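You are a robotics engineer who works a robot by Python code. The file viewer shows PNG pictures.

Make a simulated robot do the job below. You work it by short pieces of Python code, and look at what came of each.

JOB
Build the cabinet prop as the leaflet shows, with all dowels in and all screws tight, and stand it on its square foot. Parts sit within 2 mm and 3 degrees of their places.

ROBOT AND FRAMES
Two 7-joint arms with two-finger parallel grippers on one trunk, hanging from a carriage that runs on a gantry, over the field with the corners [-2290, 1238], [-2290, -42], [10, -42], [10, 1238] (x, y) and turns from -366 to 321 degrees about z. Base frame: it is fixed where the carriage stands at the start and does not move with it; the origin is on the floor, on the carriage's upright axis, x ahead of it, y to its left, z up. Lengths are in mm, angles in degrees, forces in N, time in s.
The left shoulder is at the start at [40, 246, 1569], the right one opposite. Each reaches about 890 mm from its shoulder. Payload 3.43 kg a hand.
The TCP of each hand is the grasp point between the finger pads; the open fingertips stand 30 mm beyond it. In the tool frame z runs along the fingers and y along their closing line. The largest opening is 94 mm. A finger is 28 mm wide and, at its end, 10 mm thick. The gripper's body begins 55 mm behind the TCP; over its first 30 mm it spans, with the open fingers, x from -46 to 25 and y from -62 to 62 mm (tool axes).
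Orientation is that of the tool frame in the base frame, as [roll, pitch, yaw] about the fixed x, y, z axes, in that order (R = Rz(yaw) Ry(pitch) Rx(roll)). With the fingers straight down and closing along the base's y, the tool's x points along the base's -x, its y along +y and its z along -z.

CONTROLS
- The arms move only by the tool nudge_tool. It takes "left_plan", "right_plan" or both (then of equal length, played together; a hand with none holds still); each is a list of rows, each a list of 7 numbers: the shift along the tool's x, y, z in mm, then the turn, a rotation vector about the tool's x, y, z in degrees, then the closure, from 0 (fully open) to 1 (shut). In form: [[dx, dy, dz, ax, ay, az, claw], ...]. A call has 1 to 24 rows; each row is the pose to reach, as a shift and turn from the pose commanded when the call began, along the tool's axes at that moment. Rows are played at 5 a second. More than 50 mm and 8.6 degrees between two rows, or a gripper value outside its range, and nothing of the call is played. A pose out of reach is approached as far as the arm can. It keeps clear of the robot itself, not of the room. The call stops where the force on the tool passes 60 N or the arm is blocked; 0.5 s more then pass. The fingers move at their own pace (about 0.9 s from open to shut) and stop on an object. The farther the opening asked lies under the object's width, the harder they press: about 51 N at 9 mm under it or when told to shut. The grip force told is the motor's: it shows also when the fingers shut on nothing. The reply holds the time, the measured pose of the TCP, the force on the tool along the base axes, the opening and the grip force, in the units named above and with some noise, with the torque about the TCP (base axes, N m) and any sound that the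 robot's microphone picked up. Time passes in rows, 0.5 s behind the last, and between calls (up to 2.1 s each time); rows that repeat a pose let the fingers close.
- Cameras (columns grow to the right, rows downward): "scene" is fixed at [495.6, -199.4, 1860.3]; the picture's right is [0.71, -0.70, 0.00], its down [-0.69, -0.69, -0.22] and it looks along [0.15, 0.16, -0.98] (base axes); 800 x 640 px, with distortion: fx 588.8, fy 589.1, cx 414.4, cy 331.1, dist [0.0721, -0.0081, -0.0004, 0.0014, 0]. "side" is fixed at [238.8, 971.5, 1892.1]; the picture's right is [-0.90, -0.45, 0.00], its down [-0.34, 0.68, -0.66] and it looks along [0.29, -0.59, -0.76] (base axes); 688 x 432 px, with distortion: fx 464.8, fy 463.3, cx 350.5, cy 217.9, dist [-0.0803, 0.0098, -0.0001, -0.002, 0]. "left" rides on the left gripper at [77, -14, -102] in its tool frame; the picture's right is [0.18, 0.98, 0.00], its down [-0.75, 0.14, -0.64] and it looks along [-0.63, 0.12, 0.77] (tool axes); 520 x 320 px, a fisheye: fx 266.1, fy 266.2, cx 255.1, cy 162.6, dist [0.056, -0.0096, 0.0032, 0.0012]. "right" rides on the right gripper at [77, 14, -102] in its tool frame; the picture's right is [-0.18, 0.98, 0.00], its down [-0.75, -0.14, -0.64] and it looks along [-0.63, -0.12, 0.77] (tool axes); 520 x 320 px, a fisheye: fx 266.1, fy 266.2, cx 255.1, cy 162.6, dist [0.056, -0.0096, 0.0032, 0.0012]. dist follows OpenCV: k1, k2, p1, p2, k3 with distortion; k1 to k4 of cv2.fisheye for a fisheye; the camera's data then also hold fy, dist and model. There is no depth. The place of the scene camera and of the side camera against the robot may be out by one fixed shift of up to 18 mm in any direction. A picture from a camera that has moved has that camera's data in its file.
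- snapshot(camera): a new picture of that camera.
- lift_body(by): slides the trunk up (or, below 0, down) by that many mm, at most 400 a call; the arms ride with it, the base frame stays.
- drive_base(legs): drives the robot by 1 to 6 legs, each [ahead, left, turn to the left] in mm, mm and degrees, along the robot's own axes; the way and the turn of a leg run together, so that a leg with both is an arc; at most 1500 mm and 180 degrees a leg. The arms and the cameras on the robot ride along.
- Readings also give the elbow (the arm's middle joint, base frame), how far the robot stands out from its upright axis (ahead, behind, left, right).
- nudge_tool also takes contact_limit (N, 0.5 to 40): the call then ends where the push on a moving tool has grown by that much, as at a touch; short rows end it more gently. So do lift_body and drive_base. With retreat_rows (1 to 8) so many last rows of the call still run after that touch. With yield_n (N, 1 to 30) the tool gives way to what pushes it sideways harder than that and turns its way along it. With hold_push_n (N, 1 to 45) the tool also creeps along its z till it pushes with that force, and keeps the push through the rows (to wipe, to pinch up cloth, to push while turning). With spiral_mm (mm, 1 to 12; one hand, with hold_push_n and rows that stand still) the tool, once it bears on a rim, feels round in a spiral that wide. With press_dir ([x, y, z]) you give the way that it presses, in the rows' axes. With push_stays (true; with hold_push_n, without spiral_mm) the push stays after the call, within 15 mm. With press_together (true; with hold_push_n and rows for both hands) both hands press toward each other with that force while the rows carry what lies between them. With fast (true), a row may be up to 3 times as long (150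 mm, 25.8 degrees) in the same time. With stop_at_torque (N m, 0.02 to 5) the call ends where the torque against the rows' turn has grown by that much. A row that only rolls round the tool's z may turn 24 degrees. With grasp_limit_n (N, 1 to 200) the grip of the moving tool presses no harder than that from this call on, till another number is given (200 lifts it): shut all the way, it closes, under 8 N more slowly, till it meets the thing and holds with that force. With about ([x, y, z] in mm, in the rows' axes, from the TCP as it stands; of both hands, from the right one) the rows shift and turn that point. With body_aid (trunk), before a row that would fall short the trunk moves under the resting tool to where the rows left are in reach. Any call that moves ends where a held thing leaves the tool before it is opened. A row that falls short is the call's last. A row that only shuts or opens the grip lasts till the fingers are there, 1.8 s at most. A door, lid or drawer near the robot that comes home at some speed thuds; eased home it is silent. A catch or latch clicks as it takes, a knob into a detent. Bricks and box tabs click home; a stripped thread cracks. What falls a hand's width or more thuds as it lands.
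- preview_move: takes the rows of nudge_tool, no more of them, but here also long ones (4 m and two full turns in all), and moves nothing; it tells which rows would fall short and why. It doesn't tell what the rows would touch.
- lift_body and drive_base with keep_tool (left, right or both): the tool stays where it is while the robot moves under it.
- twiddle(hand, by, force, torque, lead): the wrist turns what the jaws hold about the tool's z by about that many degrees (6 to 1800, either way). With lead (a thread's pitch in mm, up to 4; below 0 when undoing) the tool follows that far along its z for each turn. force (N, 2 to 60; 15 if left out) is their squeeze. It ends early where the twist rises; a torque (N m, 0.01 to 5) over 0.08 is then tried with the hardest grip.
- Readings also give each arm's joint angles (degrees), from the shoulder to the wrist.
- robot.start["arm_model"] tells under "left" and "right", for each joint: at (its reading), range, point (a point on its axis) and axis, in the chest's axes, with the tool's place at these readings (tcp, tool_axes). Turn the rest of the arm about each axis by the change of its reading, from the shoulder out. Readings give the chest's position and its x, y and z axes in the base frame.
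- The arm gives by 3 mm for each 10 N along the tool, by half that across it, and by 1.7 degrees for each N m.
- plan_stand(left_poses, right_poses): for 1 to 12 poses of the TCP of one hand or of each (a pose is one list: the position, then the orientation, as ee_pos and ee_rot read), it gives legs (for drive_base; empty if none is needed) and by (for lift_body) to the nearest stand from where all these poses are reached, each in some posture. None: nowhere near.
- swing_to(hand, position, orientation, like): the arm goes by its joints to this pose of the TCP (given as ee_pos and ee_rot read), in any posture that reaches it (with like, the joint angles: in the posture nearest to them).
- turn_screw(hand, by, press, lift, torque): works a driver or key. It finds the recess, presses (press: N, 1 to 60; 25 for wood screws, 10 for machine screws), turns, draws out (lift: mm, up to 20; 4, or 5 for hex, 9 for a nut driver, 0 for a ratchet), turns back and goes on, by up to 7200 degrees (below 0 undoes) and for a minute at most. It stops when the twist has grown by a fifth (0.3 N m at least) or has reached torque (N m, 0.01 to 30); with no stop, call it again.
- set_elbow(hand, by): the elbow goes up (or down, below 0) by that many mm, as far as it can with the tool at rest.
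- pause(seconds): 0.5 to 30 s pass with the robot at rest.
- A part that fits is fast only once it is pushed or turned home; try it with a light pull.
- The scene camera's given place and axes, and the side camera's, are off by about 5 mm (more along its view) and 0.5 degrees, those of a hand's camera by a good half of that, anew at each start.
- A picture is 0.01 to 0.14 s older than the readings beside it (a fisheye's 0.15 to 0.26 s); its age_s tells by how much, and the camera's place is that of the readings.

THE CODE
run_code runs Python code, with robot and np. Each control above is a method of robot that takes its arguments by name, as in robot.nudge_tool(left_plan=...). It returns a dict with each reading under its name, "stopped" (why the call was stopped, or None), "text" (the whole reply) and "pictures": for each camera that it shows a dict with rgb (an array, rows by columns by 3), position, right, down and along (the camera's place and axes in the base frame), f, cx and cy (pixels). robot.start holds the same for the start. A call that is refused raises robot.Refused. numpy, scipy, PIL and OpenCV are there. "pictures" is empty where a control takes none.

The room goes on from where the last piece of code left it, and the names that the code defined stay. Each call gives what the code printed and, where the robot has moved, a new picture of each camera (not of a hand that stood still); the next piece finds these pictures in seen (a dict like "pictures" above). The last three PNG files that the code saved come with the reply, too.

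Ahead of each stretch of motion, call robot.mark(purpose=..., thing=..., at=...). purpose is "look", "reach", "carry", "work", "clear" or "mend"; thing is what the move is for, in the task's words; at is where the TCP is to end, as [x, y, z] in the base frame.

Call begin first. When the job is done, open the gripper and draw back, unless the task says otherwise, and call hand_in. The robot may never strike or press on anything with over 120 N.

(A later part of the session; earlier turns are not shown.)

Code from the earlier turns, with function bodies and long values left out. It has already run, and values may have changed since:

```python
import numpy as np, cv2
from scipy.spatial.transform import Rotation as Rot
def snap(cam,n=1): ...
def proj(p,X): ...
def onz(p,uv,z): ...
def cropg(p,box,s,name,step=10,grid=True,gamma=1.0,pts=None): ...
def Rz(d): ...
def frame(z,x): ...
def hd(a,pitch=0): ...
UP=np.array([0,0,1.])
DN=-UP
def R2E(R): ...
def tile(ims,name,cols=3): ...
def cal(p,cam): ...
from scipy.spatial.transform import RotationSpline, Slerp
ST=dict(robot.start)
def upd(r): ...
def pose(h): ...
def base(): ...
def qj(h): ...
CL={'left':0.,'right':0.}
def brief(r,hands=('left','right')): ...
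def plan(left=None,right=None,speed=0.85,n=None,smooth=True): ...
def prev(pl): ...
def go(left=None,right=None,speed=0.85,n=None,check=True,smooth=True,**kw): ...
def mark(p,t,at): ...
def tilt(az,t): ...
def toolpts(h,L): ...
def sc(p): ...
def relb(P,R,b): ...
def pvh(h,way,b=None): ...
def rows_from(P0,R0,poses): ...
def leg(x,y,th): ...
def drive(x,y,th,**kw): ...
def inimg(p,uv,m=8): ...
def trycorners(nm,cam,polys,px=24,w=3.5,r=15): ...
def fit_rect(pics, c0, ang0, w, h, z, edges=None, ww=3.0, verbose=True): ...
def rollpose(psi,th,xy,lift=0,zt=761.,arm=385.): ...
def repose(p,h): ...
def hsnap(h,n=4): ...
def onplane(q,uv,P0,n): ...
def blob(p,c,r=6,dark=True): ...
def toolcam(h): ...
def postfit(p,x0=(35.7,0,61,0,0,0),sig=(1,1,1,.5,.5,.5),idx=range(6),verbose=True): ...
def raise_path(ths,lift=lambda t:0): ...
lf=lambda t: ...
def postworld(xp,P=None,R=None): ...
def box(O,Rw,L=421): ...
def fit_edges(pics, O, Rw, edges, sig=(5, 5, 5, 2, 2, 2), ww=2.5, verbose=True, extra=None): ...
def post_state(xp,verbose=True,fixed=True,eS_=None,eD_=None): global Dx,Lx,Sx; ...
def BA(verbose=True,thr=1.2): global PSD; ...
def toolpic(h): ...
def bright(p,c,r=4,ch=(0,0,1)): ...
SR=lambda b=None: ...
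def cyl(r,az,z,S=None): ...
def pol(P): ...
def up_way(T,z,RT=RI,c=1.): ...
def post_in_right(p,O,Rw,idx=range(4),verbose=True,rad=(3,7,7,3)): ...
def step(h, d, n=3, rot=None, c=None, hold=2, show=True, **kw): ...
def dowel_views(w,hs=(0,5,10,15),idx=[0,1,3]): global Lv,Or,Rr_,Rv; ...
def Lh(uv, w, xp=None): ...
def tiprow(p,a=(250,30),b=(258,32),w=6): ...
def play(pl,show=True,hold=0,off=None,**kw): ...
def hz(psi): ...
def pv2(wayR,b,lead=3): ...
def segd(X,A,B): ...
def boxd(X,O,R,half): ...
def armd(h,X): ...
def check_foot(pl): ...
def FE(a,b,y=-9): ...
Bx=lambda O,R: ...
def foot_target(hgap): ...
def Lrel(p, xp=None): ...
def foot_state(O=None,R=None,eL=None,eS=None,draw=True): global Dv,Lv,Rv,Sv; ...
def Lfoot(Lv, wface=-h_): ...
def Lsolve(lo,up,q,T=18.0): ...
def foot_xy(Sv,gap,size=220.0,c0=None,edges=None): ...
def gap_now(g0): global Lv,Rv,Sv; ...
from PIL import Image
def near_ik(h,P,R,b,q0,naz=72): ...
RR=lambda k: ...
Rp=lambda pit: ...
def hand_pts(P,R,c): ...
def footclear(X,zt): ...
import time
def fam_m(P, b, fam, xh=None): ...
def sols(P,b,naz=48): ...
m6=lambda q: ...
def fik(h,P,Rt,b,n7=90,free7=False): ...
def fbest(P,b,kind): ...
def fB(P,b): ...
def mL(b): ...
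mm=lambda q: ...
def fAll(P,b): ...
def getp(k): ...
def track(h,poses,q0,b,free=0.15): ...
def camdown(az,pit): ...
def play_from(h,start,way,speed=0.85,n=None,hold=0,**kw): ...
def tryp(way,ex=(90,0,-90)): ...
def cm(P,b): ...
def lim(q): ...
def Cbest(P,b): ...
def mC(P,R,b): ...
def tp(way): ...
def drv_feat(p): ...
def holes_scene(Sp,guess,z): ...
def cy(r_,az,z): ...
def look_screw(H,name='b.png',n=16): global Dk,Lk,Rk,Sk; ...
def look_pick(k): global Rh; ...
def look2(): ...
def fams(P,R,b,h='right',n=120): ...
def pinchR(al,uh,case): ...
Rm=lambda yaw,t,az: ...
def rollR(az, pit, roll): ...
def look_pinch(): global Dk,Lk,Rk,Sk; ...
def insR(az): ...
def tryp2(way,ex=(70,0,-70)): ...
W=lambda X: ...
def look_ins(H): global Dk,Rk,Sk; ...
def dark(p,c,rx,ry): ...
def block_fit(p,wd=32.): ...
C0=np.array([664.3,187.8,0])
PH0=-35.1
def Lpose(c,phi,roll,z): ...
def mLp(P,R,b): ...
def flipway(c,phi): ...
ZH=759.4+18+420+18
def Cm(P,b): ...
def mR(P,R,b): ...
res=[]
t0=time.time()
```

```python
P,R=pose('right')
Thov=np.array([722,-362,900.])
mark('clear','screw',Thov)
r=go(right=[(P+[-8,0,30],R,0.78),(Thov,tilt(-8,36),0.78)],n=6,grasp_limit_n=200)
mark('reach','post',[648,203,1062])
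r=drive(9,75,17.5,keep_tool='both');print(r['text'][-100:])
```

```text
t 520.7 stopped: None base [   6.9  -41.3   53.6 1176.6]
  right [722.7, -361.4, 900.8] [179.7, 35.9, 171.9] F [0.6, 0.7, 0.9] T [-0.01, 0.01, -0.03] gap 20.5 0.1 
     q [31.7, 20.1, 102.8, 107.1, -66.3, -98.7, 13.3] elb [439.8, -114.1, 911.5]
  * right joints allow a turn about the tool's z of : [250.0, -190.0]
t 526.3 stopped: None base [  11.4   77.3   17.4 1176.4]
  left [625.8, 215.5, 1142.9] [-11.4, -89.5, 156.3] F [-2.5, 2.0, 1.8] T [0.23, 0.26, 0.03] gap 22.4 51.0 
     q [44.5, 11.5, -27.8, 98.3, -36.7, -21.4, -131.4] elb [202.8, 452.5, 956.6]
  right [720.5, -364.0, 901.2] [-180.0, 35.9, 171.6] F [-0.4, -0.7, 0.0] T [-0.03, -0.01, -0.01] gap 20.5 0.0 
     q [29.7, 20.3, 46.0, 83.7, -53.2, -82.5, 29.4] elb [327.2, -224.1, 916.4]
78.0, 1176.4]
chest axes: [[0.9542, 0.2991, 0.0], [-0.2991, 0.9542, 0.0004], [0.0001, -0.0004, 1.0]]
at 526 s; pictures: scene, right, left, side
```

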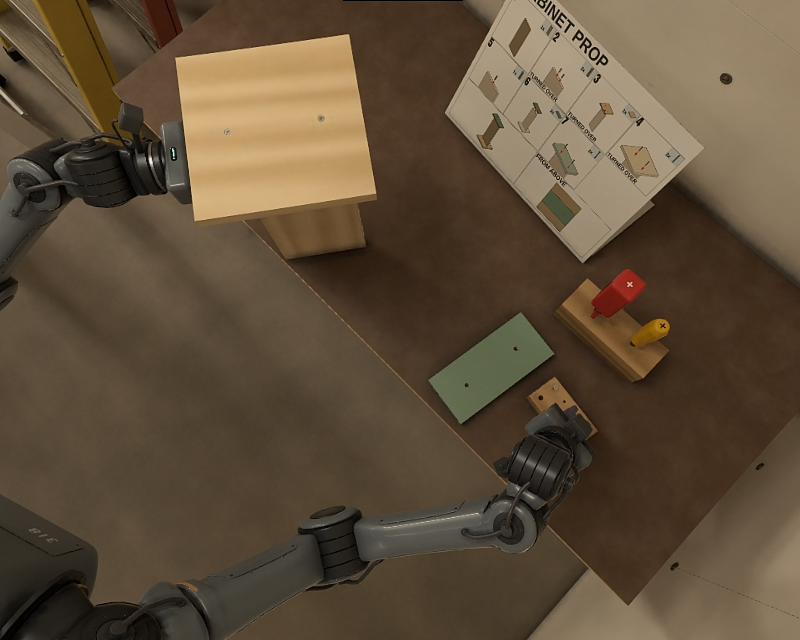

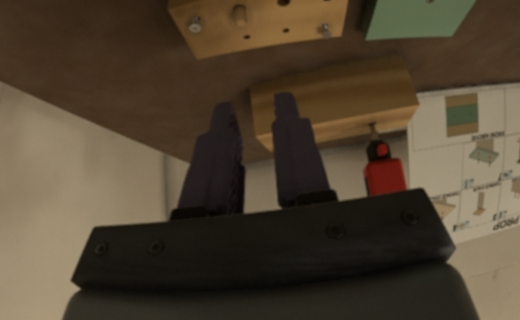

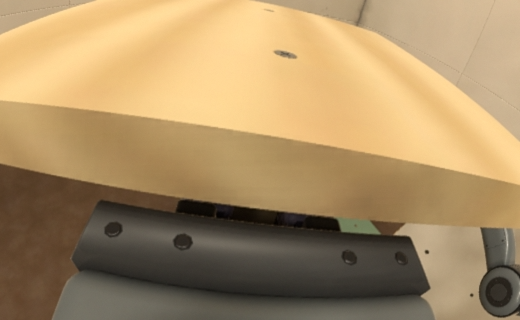

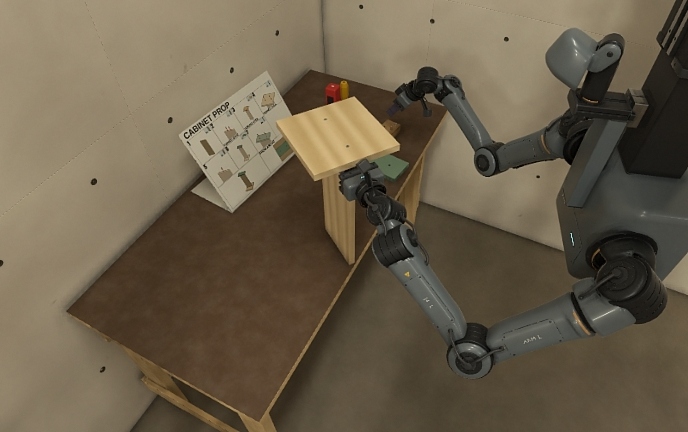

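```python
import inspect
S=snap('scene',3);D=snap('side',3)
Image.fromarray(S['rgb']).save('S.png');Image.fromarray(D['rgb']).save('D.png')
L=snap('left',2);Image.fromarray(L['rgb']).save('L.png')
print(base(),pose('left'),pose('right'),CL,C0,PH0)
print({k:ST[k] for k in ST if k not in('text','pictures')})
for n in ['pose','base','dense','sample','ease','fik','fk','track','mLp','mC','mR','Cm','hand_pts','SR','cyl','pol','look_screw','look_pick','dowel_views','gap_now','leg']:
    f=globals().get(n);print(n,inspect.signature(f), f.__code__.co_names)
```

```text
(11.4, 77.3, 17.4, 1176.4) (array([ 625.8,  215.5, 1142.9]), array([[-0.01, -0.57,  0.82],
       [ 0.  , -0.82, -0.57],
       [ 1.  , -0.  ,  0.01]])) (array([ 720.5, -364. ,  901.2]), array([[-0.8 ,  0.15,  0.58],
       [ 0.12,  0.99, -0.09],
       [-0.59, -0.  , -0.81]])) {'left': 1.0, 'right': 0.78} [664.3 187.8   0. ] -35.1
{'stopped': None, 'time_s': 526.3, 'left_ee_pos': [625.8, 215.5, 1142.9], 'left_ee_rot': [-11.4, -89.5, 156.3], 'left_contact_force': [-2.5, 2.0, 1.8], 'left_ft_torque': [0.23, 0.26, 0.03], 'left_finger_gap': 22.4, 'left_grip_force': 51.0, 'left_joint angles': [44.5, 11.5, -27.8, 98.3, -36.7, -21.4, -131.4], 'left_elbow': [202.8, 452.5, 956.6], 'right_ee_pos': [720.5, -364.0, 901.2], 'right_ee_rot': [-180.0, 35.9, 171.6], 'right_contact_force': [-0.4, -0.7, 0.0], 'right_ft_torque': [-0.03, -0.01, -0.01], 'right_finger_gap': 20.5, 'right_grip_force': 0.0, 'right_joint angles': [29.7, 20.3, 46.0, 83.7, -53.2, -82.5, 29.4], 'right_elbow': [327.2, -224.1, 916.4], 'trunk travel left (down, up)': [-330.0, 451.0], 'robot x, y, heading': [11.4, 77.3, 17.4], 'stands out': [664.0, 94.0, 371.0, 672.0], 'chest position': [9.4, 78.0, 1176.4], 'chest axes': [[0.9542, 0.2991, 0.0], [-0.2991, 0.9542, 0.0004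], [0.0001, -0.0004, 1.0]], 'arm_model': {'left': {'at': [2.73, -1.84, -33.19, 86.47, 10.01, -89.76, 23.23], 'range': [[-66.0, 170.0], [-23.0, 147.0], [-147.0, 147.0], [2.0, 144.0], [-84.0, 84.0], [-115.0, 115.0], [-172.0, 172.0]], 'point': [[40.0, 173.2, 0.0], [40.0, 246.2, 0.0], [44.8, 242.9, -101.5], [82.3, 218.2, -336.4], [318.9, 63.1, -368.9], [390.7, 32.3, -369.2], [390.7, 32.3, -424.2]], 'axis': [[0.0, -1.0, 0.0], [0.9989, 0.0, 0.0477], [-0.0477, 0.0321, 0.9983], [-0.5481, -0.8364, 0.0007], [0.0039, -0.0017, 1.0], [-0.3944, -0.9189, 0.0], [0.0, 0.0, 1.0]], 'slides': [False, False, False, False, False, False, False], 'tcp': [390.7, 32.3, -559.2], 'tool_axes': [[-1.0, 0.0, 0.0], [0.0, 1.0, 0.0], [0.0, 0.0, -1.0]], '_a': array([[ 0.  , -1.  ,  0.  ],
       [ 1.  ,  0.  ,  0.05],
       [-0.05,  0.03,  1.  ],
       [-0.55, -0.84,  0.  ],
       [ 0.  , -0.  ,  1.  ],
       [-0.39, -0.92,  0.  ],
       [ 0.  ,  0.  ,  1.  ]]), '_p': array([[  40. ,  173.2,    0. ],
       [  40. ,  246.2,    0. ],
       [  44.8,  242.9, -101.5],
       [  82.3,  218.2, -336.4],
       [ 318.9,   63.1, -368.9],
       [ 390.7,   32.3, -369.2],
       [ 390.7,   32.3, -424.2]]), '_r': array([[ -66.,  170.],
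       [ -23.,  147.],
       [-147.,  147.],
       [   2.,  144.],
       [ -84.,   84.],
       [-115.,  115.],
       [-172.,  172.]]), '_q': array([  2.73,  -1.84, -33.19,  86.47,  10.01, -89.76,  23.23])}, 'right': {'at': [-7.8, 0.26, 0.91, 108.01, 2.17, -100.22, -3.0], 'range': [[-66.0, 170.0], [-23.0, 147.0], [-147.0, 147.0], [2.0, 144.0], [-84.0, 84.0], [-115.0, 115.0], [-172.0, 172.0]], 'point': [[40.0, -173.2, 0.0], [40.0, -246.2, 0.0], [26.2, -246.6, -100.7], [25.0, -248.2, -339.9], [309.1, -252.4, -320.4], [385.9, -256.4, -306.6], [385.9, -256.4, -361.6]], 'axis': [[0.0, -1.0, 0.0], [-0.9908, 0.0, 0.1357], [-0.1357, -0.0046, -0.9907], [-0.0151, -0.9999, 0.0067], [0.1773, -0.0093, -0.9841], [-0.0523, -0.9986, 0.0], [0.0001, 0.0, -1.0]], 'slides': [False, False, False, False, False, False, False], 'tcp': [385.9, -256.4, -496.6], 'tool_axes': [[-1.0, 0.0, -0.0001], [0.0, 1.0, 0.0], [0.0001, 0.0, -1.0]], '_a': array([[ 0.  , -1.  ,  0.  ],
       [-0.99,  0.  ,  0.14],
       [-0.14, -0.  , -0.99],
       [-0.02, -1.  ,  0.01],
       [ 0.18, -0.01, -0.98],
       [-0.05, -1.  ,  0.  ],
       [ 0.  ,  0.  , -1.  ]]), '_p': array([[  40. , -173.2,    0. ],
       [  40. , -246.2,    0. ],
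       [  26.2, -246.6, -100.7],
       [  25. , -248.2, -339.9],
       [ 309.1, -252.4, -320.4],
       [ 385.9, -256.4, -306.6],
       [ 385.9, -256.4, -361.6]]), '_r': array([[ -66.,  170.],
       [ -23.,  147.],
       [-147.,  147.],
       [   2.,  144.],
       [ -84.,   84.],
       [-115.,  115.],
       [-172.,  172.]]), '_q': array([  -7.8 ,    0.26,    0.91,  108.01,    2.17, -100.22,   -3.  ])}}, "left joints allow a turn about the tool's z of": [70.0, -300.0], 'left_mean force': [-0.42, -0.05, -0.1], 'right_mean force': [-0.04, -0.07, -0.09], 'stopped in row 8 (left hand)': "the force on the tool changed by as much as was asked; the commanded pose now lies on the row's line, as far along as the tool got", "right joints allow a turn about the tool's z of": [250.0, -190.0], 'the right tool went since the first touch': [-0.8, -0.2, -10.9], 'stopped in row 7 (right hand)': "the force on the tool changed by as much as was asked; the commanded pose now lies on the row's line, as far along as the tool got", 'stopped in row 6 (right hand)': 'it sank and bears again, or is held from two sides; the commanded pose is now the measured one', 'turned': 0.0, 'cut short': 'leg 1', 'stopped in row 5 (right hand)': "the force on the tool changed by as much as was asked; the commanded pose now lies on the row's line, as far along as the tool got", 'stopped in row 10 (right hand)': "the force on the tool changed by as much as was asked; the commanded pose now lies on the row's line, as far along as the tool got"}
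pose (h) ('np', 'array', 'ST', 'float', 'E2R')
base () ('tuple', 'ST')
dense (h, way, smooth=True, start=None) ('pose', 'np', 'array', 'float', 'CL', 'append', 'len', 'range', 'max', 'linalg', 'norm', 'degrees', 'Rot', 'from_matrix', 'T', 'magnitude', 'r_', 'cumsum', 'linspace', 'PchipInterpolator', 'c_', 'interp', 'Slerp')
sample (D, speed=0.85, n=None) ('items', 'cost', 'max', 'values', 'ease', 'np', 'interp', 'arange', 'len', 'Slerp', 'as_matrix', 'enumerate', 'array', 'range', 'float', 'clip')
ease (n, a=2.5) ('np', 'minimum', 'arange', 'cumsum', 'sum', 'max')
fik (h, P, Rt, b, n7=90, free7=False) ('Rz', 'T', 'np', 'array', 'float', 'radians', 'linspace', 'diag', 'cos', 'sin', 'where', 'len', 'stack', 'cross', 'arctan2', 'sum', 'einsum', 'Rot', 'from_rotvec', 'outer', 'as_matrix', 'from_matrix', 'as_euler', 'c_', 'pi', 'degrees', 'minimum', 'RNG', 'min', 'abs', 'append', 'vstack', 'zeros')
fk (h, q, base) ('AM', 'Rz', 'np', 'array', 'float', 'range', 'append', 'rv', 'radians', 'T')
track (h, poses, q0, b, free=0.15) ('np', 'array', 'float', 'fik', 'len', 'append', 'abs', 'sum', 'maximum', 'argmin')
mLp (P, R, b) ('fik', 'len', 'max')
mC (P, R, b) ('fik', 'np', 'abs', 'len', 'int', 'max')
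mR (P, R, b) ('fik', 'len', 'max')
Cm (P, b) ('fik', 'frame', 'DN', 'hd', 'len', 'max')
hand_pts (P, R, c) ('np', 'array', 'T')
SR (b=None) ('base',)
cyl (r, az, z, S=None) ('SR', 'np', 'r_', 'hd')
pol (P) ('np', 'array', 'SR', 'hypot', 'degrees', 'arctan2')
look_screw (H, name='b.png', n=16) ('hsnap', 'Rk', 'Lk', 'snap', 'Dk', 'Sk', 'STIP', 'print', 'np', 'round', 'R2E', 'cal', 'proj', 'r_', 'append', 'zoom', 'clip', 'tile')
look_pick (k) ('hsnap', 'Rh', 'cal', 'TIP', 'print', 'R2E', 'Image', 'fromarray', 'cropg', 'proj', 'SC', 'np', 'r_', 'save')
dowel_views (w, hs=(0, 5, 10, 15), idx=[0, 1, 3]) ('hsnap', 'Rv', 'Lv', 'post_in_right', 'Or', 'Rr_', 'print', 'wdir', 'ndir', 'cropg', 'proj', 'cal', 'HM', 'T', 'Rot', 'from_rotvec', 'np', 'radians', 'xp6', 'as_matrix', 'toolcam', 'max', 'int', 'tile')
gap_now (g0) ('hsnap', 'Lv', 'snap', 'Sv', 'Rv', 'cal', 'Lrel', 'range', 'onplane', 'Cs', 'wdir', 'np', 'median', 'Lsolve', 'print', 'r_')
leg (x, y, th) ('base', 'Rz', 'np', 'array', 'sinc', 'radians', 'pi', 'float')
at 526 s; pictures: S.png, D.png, L.png
```

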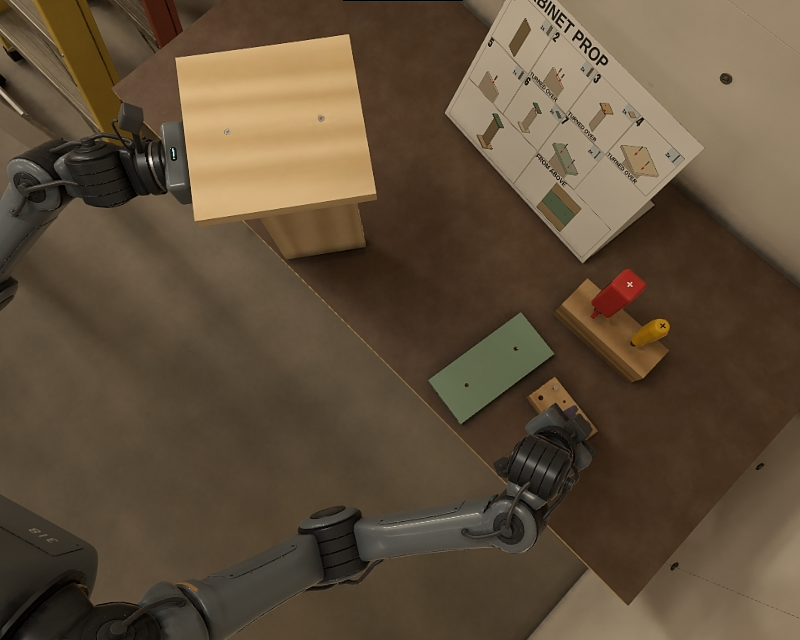

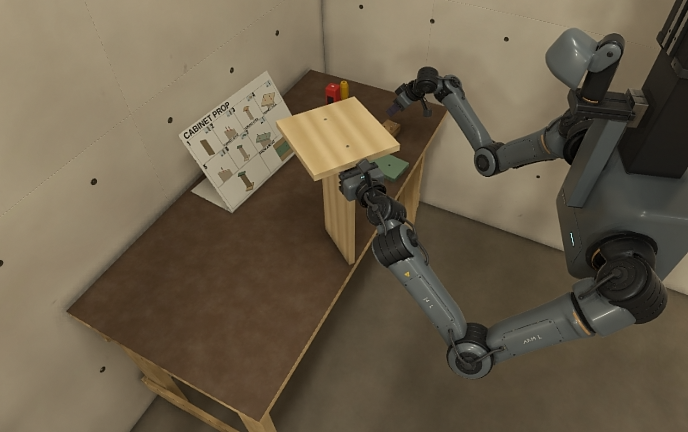

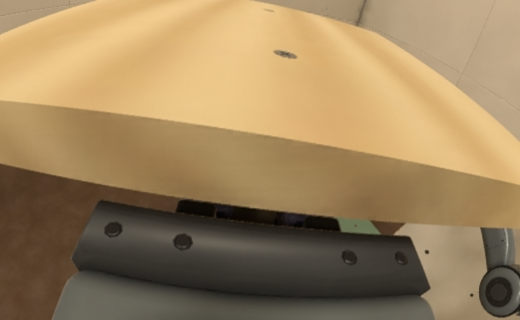

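```python
cN=np.array([750,110,0.]);phN=-55
way=flipway(cN,phN)
P0,R0=pose('left')
def densify(way,k=6):
    out=[]
    for (Pa,Ra),(Pb,Rb) in zip(way[:-1],way[1:]):
        sl=Slerp([0,1],Rot.from_matrix([Ra,Rb]))
        for t in np.arange(k)/k: out.append((Pa+(Pb-Pa)*t,sl(t).as_matrix()))
    out.append(way[-1]);return out
ps=densify([(P0,R0)]+way,4)
for cz in (1176,1140,1100,1060):
    b=(11.4,77.3,17.4,cz)
    try:
        o=track('left',ps,qj('left'),b)
        print(cz);print(np.round(np.array(o)[::3],0) if not isinstance(o,tuple) else o)
    except Exception as e: print(cz,'err',e)
```

```text
1176
1176 err setting an array element with a sequence. The requested array has an inhomogeneous shape after 1 dimensions. The detected shape was (29,) + inhomogeneous part.
1140
[[  49.   12.  -28.   99.  -39.  -23. -126.   35.  218.  461.  943.]
 [  45.   13.  -33.   96.  -31.  -19. -132.   36.  201.  459.  923.]
 [  46.   13.  -35.   93.  -31.  -16. -118.   36.  205.  456.  925.]
 [  49.   12.  -36.   89.  -32.  -13.  -92.   35.  217.  455.  938.]
 [  49.    7.  -33.   81.  -36.   -9.  -68.   30.  228.  430.  938.]
 [  50.    2.  -31.   69.  -39.   -2.  -42.   25.  242.  406.  944.]
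 [  54.   -1.  -32.   54.  -42.    7.  -18.   22.  259.  386.  962.]
 [  60.   -7.  -31.   34.  -46.   17.   -2.   16.  281.  361.  995.]
 [  66.   -9.  -52.   19.  -34.   36.   28.   14.  296.  341. 1026.]
 [  67.  -10.  -59.   17.  -28.   41.   34.   13.  295.  334. 1024.]]
1100
[[  54.   11.  -27.   98.  -43.  -25. -122.   34.  235.  460.  927.]
 [  49.   12.  -32.   96.  -35.  -21. -128.   35.  217.  459.  902.]
 [  50.   12.  -33.   93.  -34.  -19. -114.   35.  220.  457.  904.]
 [  52.   10.  -32.   89.  -36.  -17.  -90.   33.  231.  448.  912.]
 [  52.    5.  -30.   82.  -40.  -12.  -66.   28.  241.  425.  912.]
 [  53.    1.  -28.   70.  -43.   -5.  -40.   24.  252.  403.  917.]
 [  56.   -2.  -29.   57.  -45.    3.  -16.   21.  265.  386.  931.]
 [  60.   -7.  -27.   40.  -48.   10.    0.   16.  281.  364.  955.]
 [  67.  -11.  -31.   20.  -49.   22.   12.   12.  299.  344.  995.]
 [  67.  -10.  -38.   18.  -45.   28.   16.   13.  299.  341.  996.]]
1060
[[  61.   12.  -28.   96.  -45.  -25. -116.   35.  250.  471.  921.]
 [  55.   13.  -33.   96.  -37.  -22. -122.   36.  233.  470.  891.]
 [  56.   13.  -35.   93.  -36.  -20. -108.   36.  235.  468.  893.]
 [  57.   11.  -34.   89.  -37.  -17.  -84.   34.  245.  459.  901.]
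 [  57.    7.  -32.   82.  -40.  -13.  -60.   30.  254.  437.  899.]
 [  57.    3.  -31.   72.  -42.   -6.  -34.   26.  262.  414.  899.]
 [  59.   -1.  -31.   60.  -44.    2.  -10.   22.  272.  395.  908.]
 [  61.   -5.  -28.   45.  -48.    8.    6.   18.  283.  372.  922.]
 [  64.   -8.  -29.   32.  -49.   14.   18.   15.  293.  358.  941.]
 [  65.   -8.  -31.   30.  -48.   17.   18.   15.  293.  357.  941.]]
at 526 s; pictures: none, as the robot has not moved
```

```python
Pr,Rr=pose('right')
q=qj('right')
for cz in (1176,1150,1125,1100,1075):
    o=track('right',[(Pr,Rr)],q,(11.4,77.3,17.4,cz));print(cz,np.round(np.array(o[0],float),0));q=np.array(o[0][:7],float)
# sweep of the assembly in the tool frame (grip 53 deep, 119 from the foot end)
def assy_pts():
    o=[]
    for x in (119,137):
        for y in (-110,110):
            for z in (27-110,27+110): o.append((x,y,z))
    for y in (-9,9):
        for z in (27-80,27+80): o.append((119-421.6,y,z))
    return np.array(o,float)
AP=assy_pts()
for P,R in densify(way,3):
    X=P+AP@R.T
    print(np.round(P),'foot zmin %.0f xmax %.0f'%(X[:8,2].min(),X[:8,0].max()),'tip',np.round(X[8:].mean(0)),'zmin %.0f'%X[8:,2].min(), 'ymin %.0f'%X[:,1].min())
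```

```text
1176 [  30.   20.   46.   84.  -54.  -83.   30.   30.  329. -225.  917.]
1150 [  34.   19.   49.   85.  -58.  -88.   30.   26.  346. -214.  902.]
1125 [  38.   18.   51.   85.  -61.  -92.   30.   23.  363. -204.  891.]
1100 [  42.   17.   52.   86.  -61.  -97.   28.   18.  378. -195.  879.]
1075 [  46.   16.   53.   87.  -61. -101.   26.   14.  391. -187.  869.]
[ 642.  203. 1062.] foot zmin 1181 xmax 818 tip [664. 188. 759.] zmin 759 ymin 35
[ 645.  201. 1068.] foot zmin 1166 xmax 834 tip [636. 143. 770.] zmin 768 ymin 50
[ 648.  199. 1074.] foot zmin 1148 xmax 848 tip [608. 100. 790.] zmin 786 ymin 45
[ 651.  196. 1080.] foot zmin 1128 xmax 859 tip [582.  59. 818.] zmin 813 ymin 5
[ 659.  190. 1073.] foot zmin 1083 xmax 875 tip [549.  12. 853.] zmin 846 ymin -43
[ 667.  185. 1067.] foot zmin 1039 xmax 884 tip [522. -25. 900.] zmin 892 ymin -80
[ 674.  179. 1060.] foot zmin 997 xmax 887 tip [504. -51. 957.] zmin 948 ymin -106
[ 683.  172. 1043.] foot zmin 943 xmax 883 tip [ 493.  -64. 1017.] zmin 1007 ymin -120
[ 693.  164. 1027.] foot zmin 893 xmax 899 tip [ 497.  -62. 1079.] zmin 1069 ymin -121
[ 702.  157. 1010.] foot zmin 852 xmax 920 tip [ 516.  -46. 1138.] zmin 1130 ymin -108
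[710. 151. 993.] foot zmin 821 xmax 932 tip [ 547.  -24. 1181.] zmin 1173 ymin -88
[717. 145. 977.] foot zmin 800 xmax 937 tip [ 589.    6. 1214.] zmin 1208 ymin -61
[725. 139. 960.] foot zmin 789 xmax 933 tip [ 639.   41. 1234.] zmin 1230 ymin -28
[728. 137. 945.] foot zmin 782 xmax 926 tip [ 675.   63. 1235.] zmin 1232 ymin -15
[731. 135. 930.] foot zmin 778 xmax 916 tip [ 712.   87. 1229.] zmin 1228 ymin -30
[735. 132. 915.] foot zmin 778 xmax 903 tip [ 750.  110. 1218.] zmin 1218 ymin -43
[735. 132. 909.] foot zmin 772 xmax 903 tip [ 750.  110. 1211.] zmin 1211 ymin -43
[735. 132. 902.] foot zmin 765 xmax 903 tip [ 750.  110. 1205.] zmin 1205 ymin -43
[735. 132. 896.] foot zmin 759 xmax 903 tip [ 750.  110. 1199.] zmin 1199 ymin -43
at 526 s; pictures: none, as the robot has not moved
```

```python
mark('reach','post of the cabinet prop',[642,203,1062])
r=upd(robot.lift_body(by=-90,keep_tool='both'));brief(r)
print(base(),pose('left')[0],R2E(pose('left')[1]),ST['left_contact_force'])
S=snap('scene',3)
x,C=fit_rect([('scene',S)],(664.3,187.8),-35.1,220,220,1199.)
```

```text
t 528.3 stopped: None base [  11.4   77.2   17.4 1086.3]
  left [625.7, 215.5, 1142.8] [-25.0, -89.8, 169.6] F [1.4, 0.4, 0.0] T [0.03, -0.06, 0.03] gap 22.4 51.2 
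     q [55.8, 9.7, -25.1, 96.9, -45.2, -26.0, -121.4] elb [240.7, 456.8, 920.7]
  right [720.2, -364.2, 901.7] [-180.0, 35.9, 171.5] F [-0.1, -0.4, 0.4] T [-0.01, 0.01, -0.01] gap 20.5 0.0 
     q [44.0, 16.9, 51.9, 86.4, -58.5, -98.5, 25.4] elb [380.1, -190.9, 869.3]
(11.4, 77.2, 17.4, 1086.3) [ 625.7  215.5 1142.8] [-25.00000000000114, -89.79999999999997, 169.60000000000116] [1.4, 0.4, 0.0]
fit [663.62 187.81 -35.09] [(0, 0, 0.13, 0.19), (0, 1, 0.01, 0.12), (0, 2, 0.1, 0.15), (0, 3, -0.0, 0.17)]
at 528 s; pictures: scene, left, side
```

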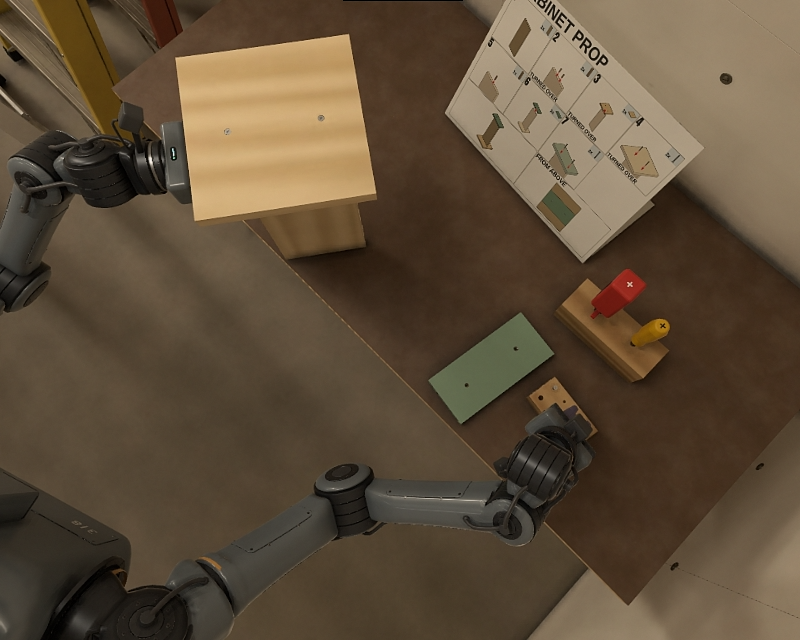

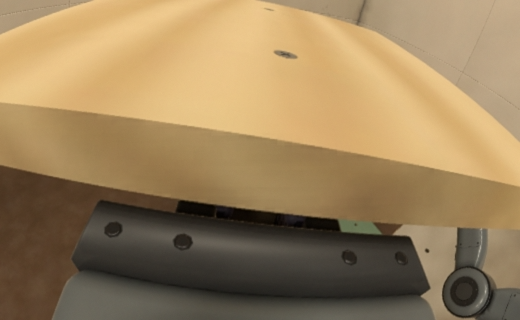

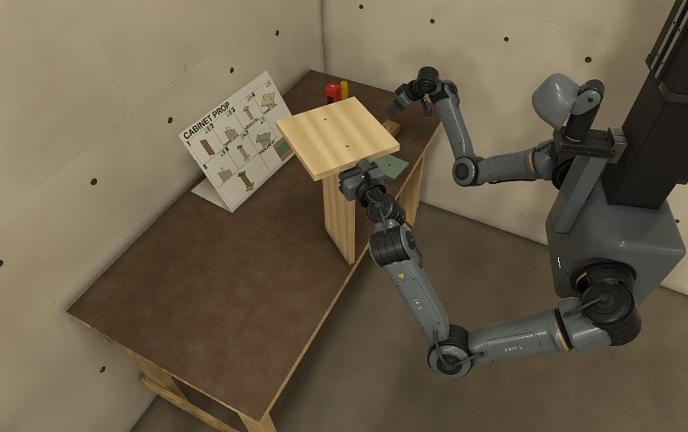

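```python
P,R=pose('left')
w=hd(-35.1);Rt=frame(w,UP)
Pg=P+[0,0,-80.5]+19*w
mark('reach','post of the cabinet prop',Pg)
rows=[(P,R,0.64)]
ds=[(4,0),(14,0),(29,0),(45,1),(60,6),(72,13),(78.5,17.5),(80.5,19),(80.5,19)]
sl=Slerp([0,1],Rot.from_matrix([R,Rt]))
for d,e in ds: rows.append((P+[0,0,-d]+e*w,R,0.64))
print(robot.preview_move(left_plan=rows_from(P,R,rows))['text'][:100])
r=play({'left':rows})
S=snap('scene',3)
x,C=fit_rect([('scene',S)],(663.6,187.8),-35.1,220,220,1199.)
P,R=pose('left');print('along,lat',(np.r_[x[:2],0]-P)[:2]@w[:2],(np.r_[x[:2],0]-P)[:2]@hd(54.9)[:2])
```

```text
every row is in reach
t 530.9 stopped: None base [  11.4   77.3   17.4 1086.3]
  left [641.7, 204.3, 1062.1] [-3.6, -89.3, 148.5] F [-0.2, 0.0, 0.0] T [0.07, -0.02, -0.01] gap 34.2 0.0 
     q [47.2, 9.5, -29.0, 94.7, -35.7, -21.4, -132.2] elb [214.0, 446.2, 877.6]
  * left joints allow a turn about the tool's z of : [110.0, -120.0]
fit [664.14 188.6  -35.12] [(0, 0, 0.0, 0.09), (0, 1, -0.03, 0.19), (0, 2, 0.0, 0.18), (0, 3, 0.04, 0.16)]
along,lat 27.38238391730115 0.05822282509425551
at 531 s; pictures: scene, left, side
```

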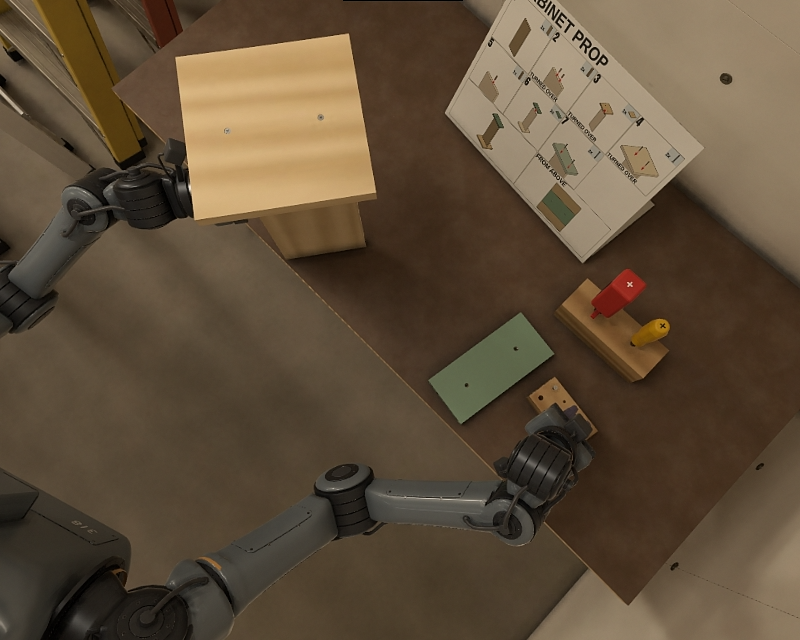

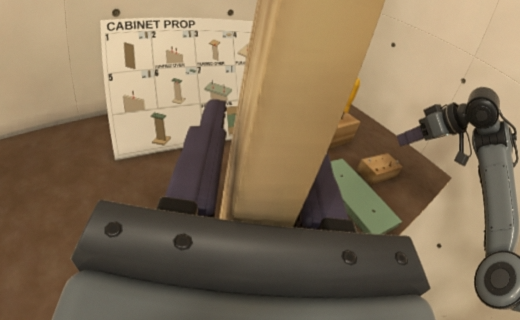

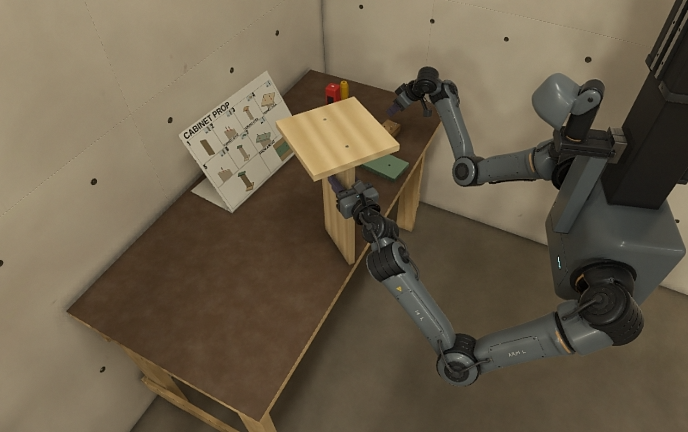

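```python
C0=np.array([664.1,188.6,0]);PH0=-35.1
way=flipway(cN,phN)
P,R=pose('left')
wl=[(P+[0,0,12],R,1.0)]+[(a,b,1.0) for a,b in way[1:-1]]
CL0=CL['left'];CL['left']=1.0
pl=plan(left=wl,speed=0.8);CL['left']=CL0
print(len(pl['left']));print(prev(pl))
for Pq,Rq,c in pl['left']:
    X=Pq+AP@Rq.T
    print(np.round(Pq),'roll %.0f'%np.degrees(np.arctan2(Rq[2,1],Rq[2,0])),'zmin %.0f'%X[:,2].min())
```

```text
29
every row is in reach
[ 642.  204. 1074.] roll 1 zmin 771
[ 642.  204. 1077.] roll 6 zmin 774
[ 644.  202. 1079.] roll 13 zmin 781
[ 647.  201. 1080.] roll 19 zmin 791
[ 649.  198. 1080.] roll 26 zmin 804
[ 652.  196. 1080.] roll 33 zmin 820
[ 655.  194. 1078.] roll 39 zmin 838
[ 659.  191. 1076.] roll 46 zmin 858
[ 663.  188. 1072.] roll 53 zmin 880
[ 667.  184. 1068.] roll 59 zmin 904
[ 672.  181. 1063.] roll 66 zmin 930
[ 676.  178. 1058.] roll 72 zmin 958
[ 680.  175. 1052.] roll 79 zmin 966
[ 684.  172. 1046.] roll 86 zmin 944
[ 688.  168. 1038.] roll 92 zmin 921
[ 692.  165. 1030.] roll 99 zmin 899
[ 696.  162. 1022.] roll 106 zmin 878
[ 700.  159. 1013.] roll 112 zmin 859
[ 704.  156. 1006.] roll 119 zmin 843
[708. 153. 998.] roll 125 zmin 828
[712. 149. 990.] roll 132 zmin 816
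[717. 146. 982.] roll 139 zmin 805
[720. 143. 974.] roll 145 zmin 798
[724. 141. 964.] roll 152 zmin 791
[727. 138. 954.] roll 159 zmin 787
[729. 136. 943.] roll 165 zmin 782
[732. 134. 931.] roll 172 zmin 780
[734. 133. 920.] roll 177 zmin 778
[735. 132. 915.] roll 180 zmin 778
at 531 s; pictures: scene, side
```

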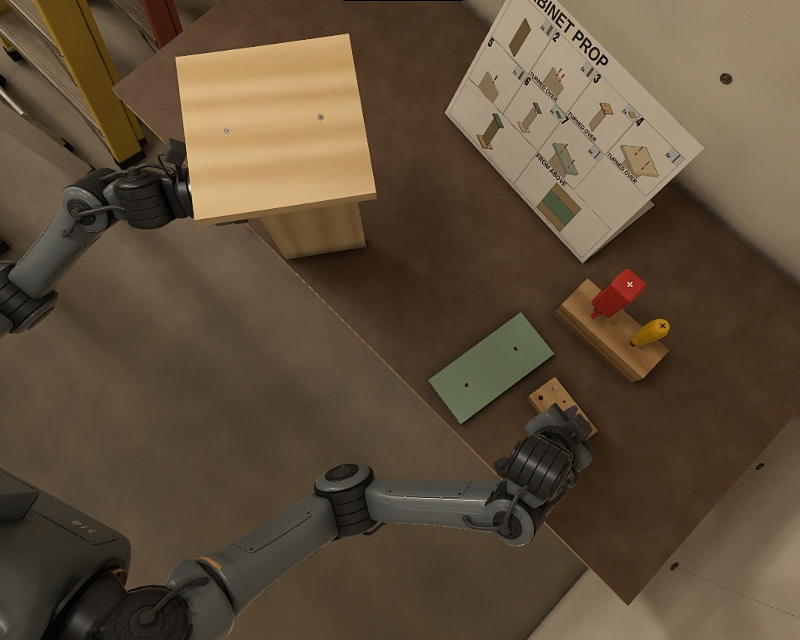

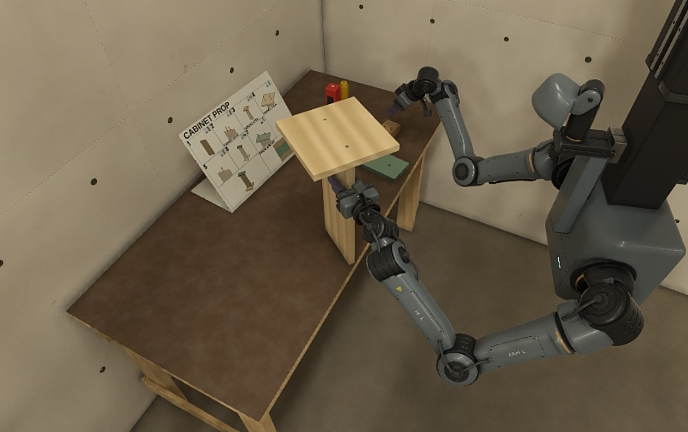

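```python
P,R=pose('left')
mark('carry','cabinet prop, to stand on its square foot',[735,132,896])
rows=[(P,R,1.0),(P,R,1.0)]+[(P+[0,0,d],R,1.0) for d in (2,7,14,20,22,22,22)]
r=play({'left':rows})
print(r.get('left_mean force'))
S=snap('scene',3);P,R=pose('left')
x,C=fit_rect([('scene',S)],(664.1,188.6),-35.1,220,220,P[2]+137.)
print('along,lat',(np.r_[x[:2],0]-P)[:2]@w[:2],(np.r_[x[:2],0]-P)[:2]@hd(54.9)[:2], R)
```

```text
t 534.2 stopped: None base [  11.4   77.2   17.4 1087. ]
  left [641.7, 204.3, 1084.5] [1.5, -89.5, 143.5] F [-0.2, -0.6, -14.2] T [0.23, 0.29, -0.04] gap 22.3 51.0 
     q [50.3, 9.2, -28.6, 94.1, -37.6, -22.6, -129.5] elb [227.0, 443.2, 895.9]
  * left_mean force : [0.11, -0.1, -13.37]
  * right_mean force : [-0.04, -0.18, -0.12]
  * left joints allow a turn about the tool's z of : [110.0, -120.0]
[0.11, -0.1, -13.37]
fit [665.45 187.3  -35.31] [(0, 0, 0.08, 0.13), (0, 1, 0.24, 0.16), (0, 2, 0.1, 0.19), (0, 3, 0.2, 0.17)]
along,lat 29.201934802957716 -0.25374334478436505 [[-0.01 -0.57  0.82]
 [ 0.01 -0.82 -0.57]
 [ 1.    0.    0.01]]
at 534 s; pictures: scene, left, side
```

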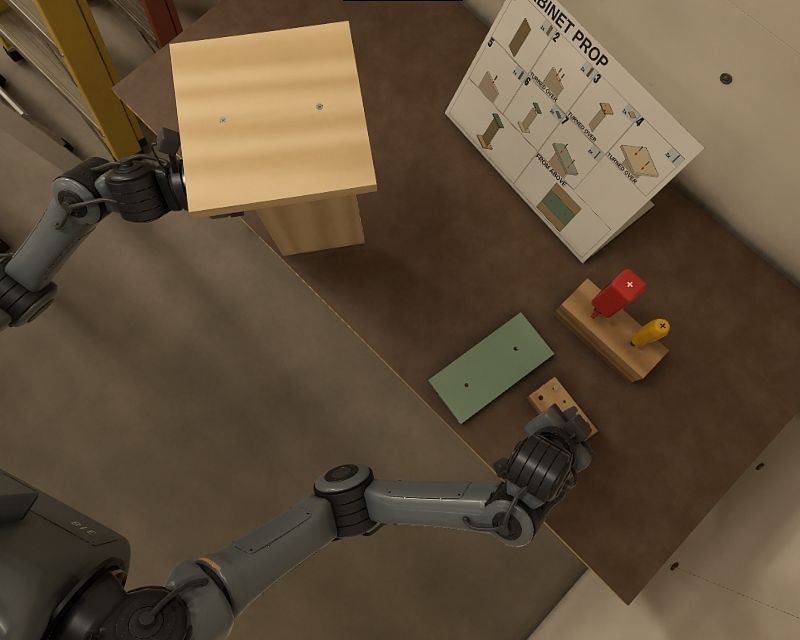

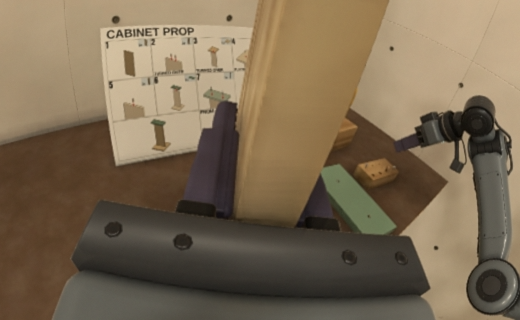

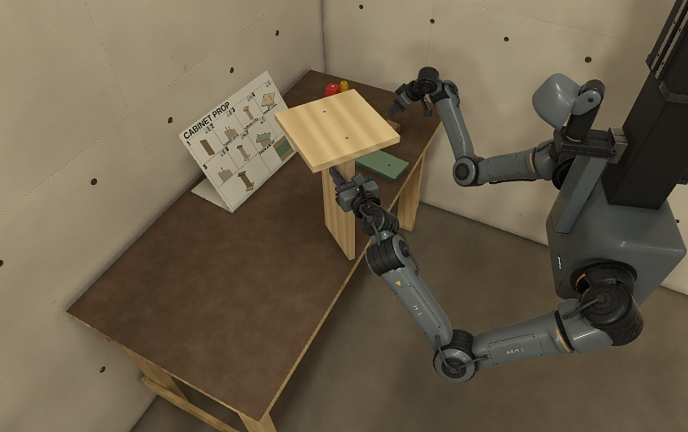

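```python
P,R=pose('left')
wl=[]
c=cN
for k,roll,z in ((0.1,-30,1086),(0.35,-70,1066),(0.65,-115,1014),(0.9,-155,964),(1,-180,918)):
    a,b=Lpose(C0+(c-C0)*k,PH0+(phN-PH0)*k,roll,z);wl.append((a,b,1.0))
pl=plan(left=wl,speed=0.95);print(len(pl['left']))
pl=plan(left=wl,speed=0.8,n=30);print(len(pl['left']))
t=prev(pl);print(t)
if 'every row is in reach' in t:
    r=play(pl,hold=2)
    print(r.get('left_mean force'))
```

```text
24
30
every row is in reach
t 541.8 stopped: None base [  11.4   77.3   17.4 1087.1]
  left [735.1, 132.4, 918.5] [122.5, 89.5, 67.5] F [1.1, 0.6, -13.1] T [0.27, 0.21, 0.02] gap 22.3 51.2 
     q [70.4, -12.8, -20.5, 13.0, -53.9, 15.9, 3.0] elb [304.3, 339.2, 1004.3]
  * left_mean force : [0.0, 0.03, -13.24]
  * right_mean force : [0.06, -0.18, -0.04]
  * left joints allow a turn about the tool's z of : [310.0, -160.0]
[0.0, 0.03, -13.24]
at 542 s; pictures: scene, left, side
```

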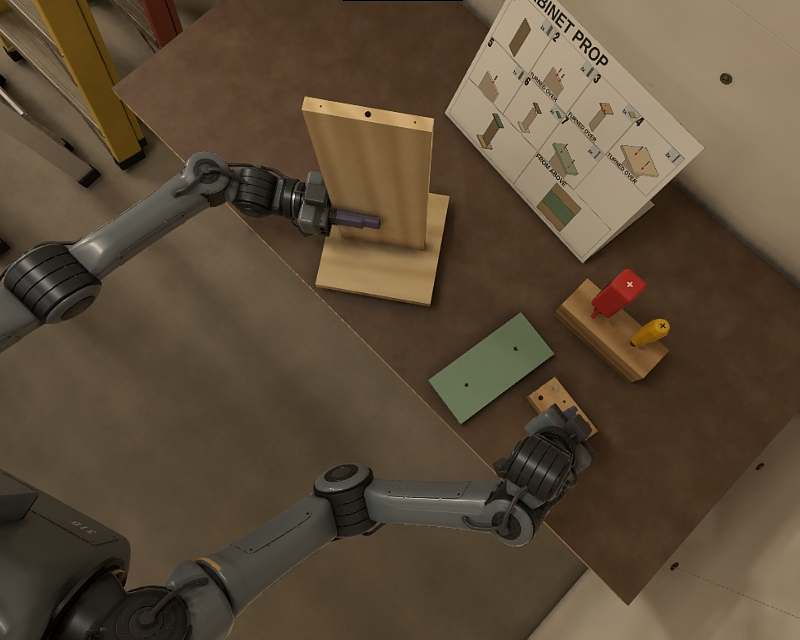

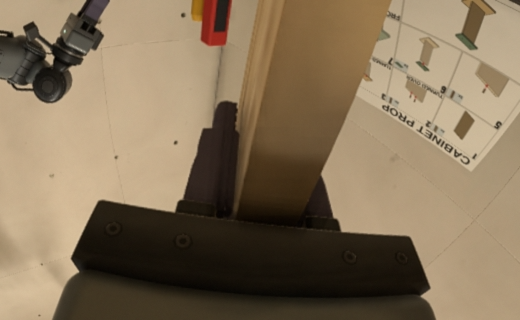

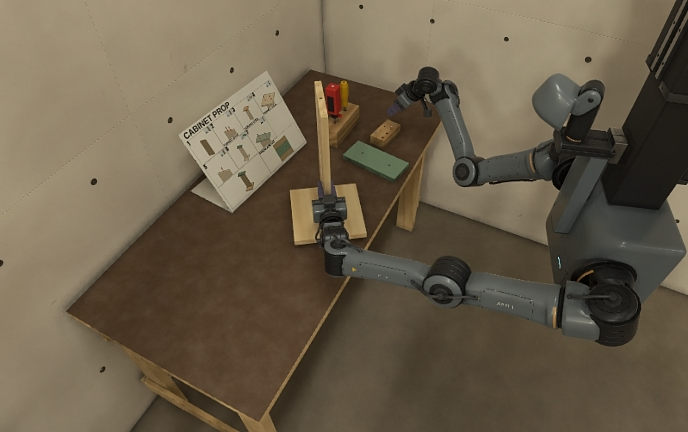

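```python
S=snap('scene',4);D=snap('side',4);P,R=pose('left')
zf=P[2]-119;zt=P[2]+302.6
xf,Cf=fit_rect([('scene',S),('side',D)],(750,110),-55,220,220,zf,edges=[{0:(0.05,0.95),1:(0.05,0.95),3:(0.05,0.3)},{2:(0.05,0.95),0:(0.1,0.9)}],ww=4)
q=cal(S,'scene')
ht=onz(q,np.array([[367.5,114]]),zt)[0];print('top hole',ht)
xt,Ct=fit_rect([('scene',S)],ht[:2],-55,160,18,zt,ww=3)
tile([cropg(S,(290,85,450,145),5,None,pts=proj(q,Ct)),cropg(S,(305,180,465,315),5,None,pts=proj(q,Cf))],'a.png',1)
print(R)
```

```text
fit [749.52 110.09 -55.18] [(0, 0, 0.32, 0.23), (0, 1, -0.1, 0.22), (0, 3, -0.18, 1.15), (1, 0, -0.24, 0.29), (1, 2, 0.15, 0.43)]
top hole [ 747.52  105.72 1221.1 ]
fit [747.7  105.74 -55.3 ] [(0, 0, -0.0, 0.23), (0, 1, 0.07, 0.18), (0, 2, -0.01, 0.19), (0, 3, 0.04, 0.11)]
[[ 0.    0.82  0.57]
 [ 0.01  0.57 -0.82]
 [-1.    0.01 -0.  ]]
at 542 s; pictures: a.png
```

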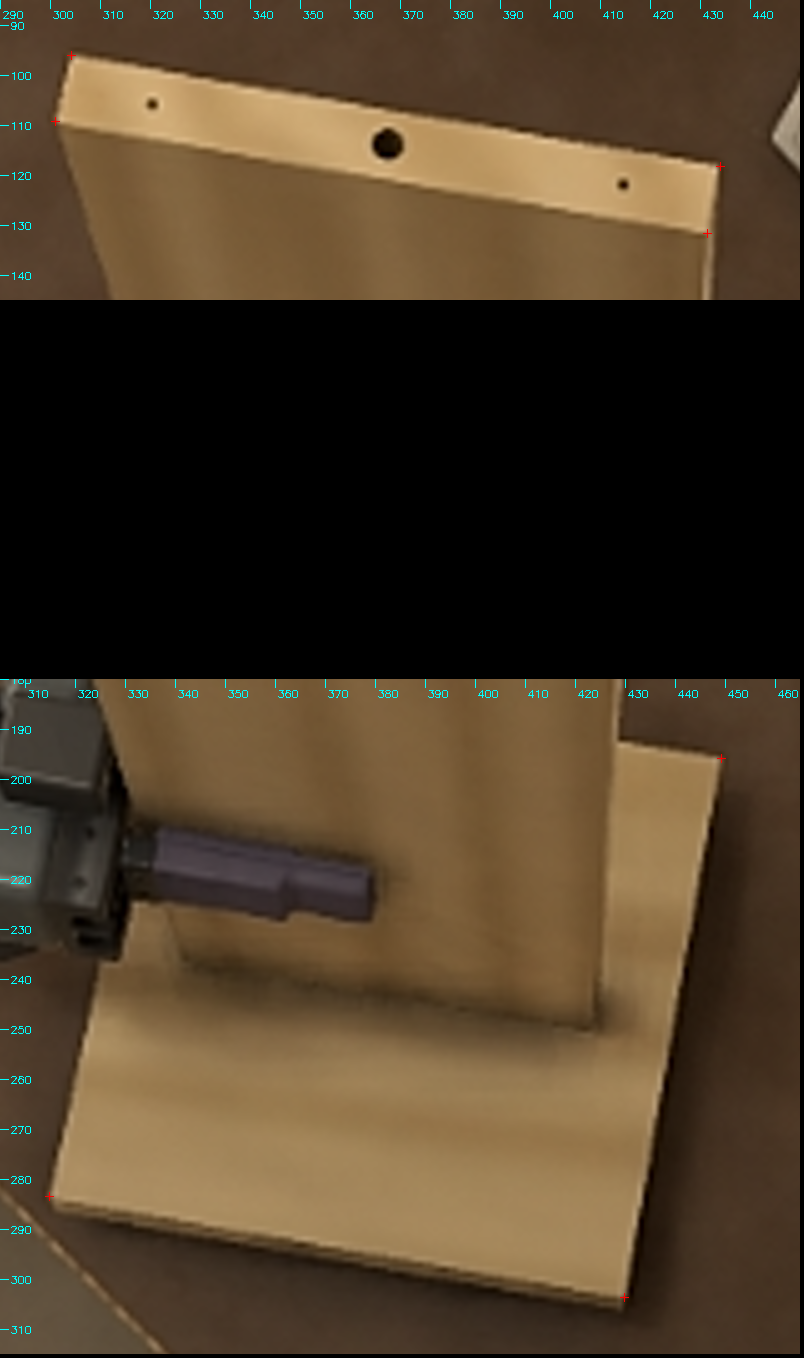

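```python
P,R=pose('left')
n_=hd(35);w_=hd(-55)
# undo the small lean on the way down
rot=np.cross(np.array([-1.8,-4.4,421.])/421,UP)*180/np.pi;print(rot)
rows=[(P+[0,0,-d]+np.array([0.6,0.8,0])*min(1,d/15),Rot.from_rotvec(np.radians(rot*min(1,d/15))).as_matrix()@R,1.0) for d in (4,9,14,18,20,22,24,26,28)]
t=robot.preview_move(left_plan=rows_from(P,R,rows))['text'];print(t)
if 'every row is in reach' in t:
    r=play({'left':rows},contact_limit=11)
```

```text
[-0.6   0.24  0.  ]
every row is in reach
t 544.1 stopped: stopped in row 9 (left hand): the force on the tool changed by as much as was asked; the commanded pose now lies on the row's line, as far along as the tool got base [  11.5   77.2   17.4 1087.5]
  left [736.5, 132.5, 897.7] [-16.2, 89.7, -71.2] F [1.1, -0.4, -11.2] T [0.36, 0.0, 0.0] gap 22.3 51.0 
     q [67.1, -9.4, -40.8, 21.6, -42.6, 28.2, 20.5] elb [296.3, 347.2, 979.6]
  * left joints allow a turn about the tool's z of : [290.0, -150.0]
  * stopped in row 9 (left hand) : the force on the tool changed by as much as was asked; the commanded pose now lies on the row's line, as far along as the tool got
at 544 s; pictures: scene, left, side
```

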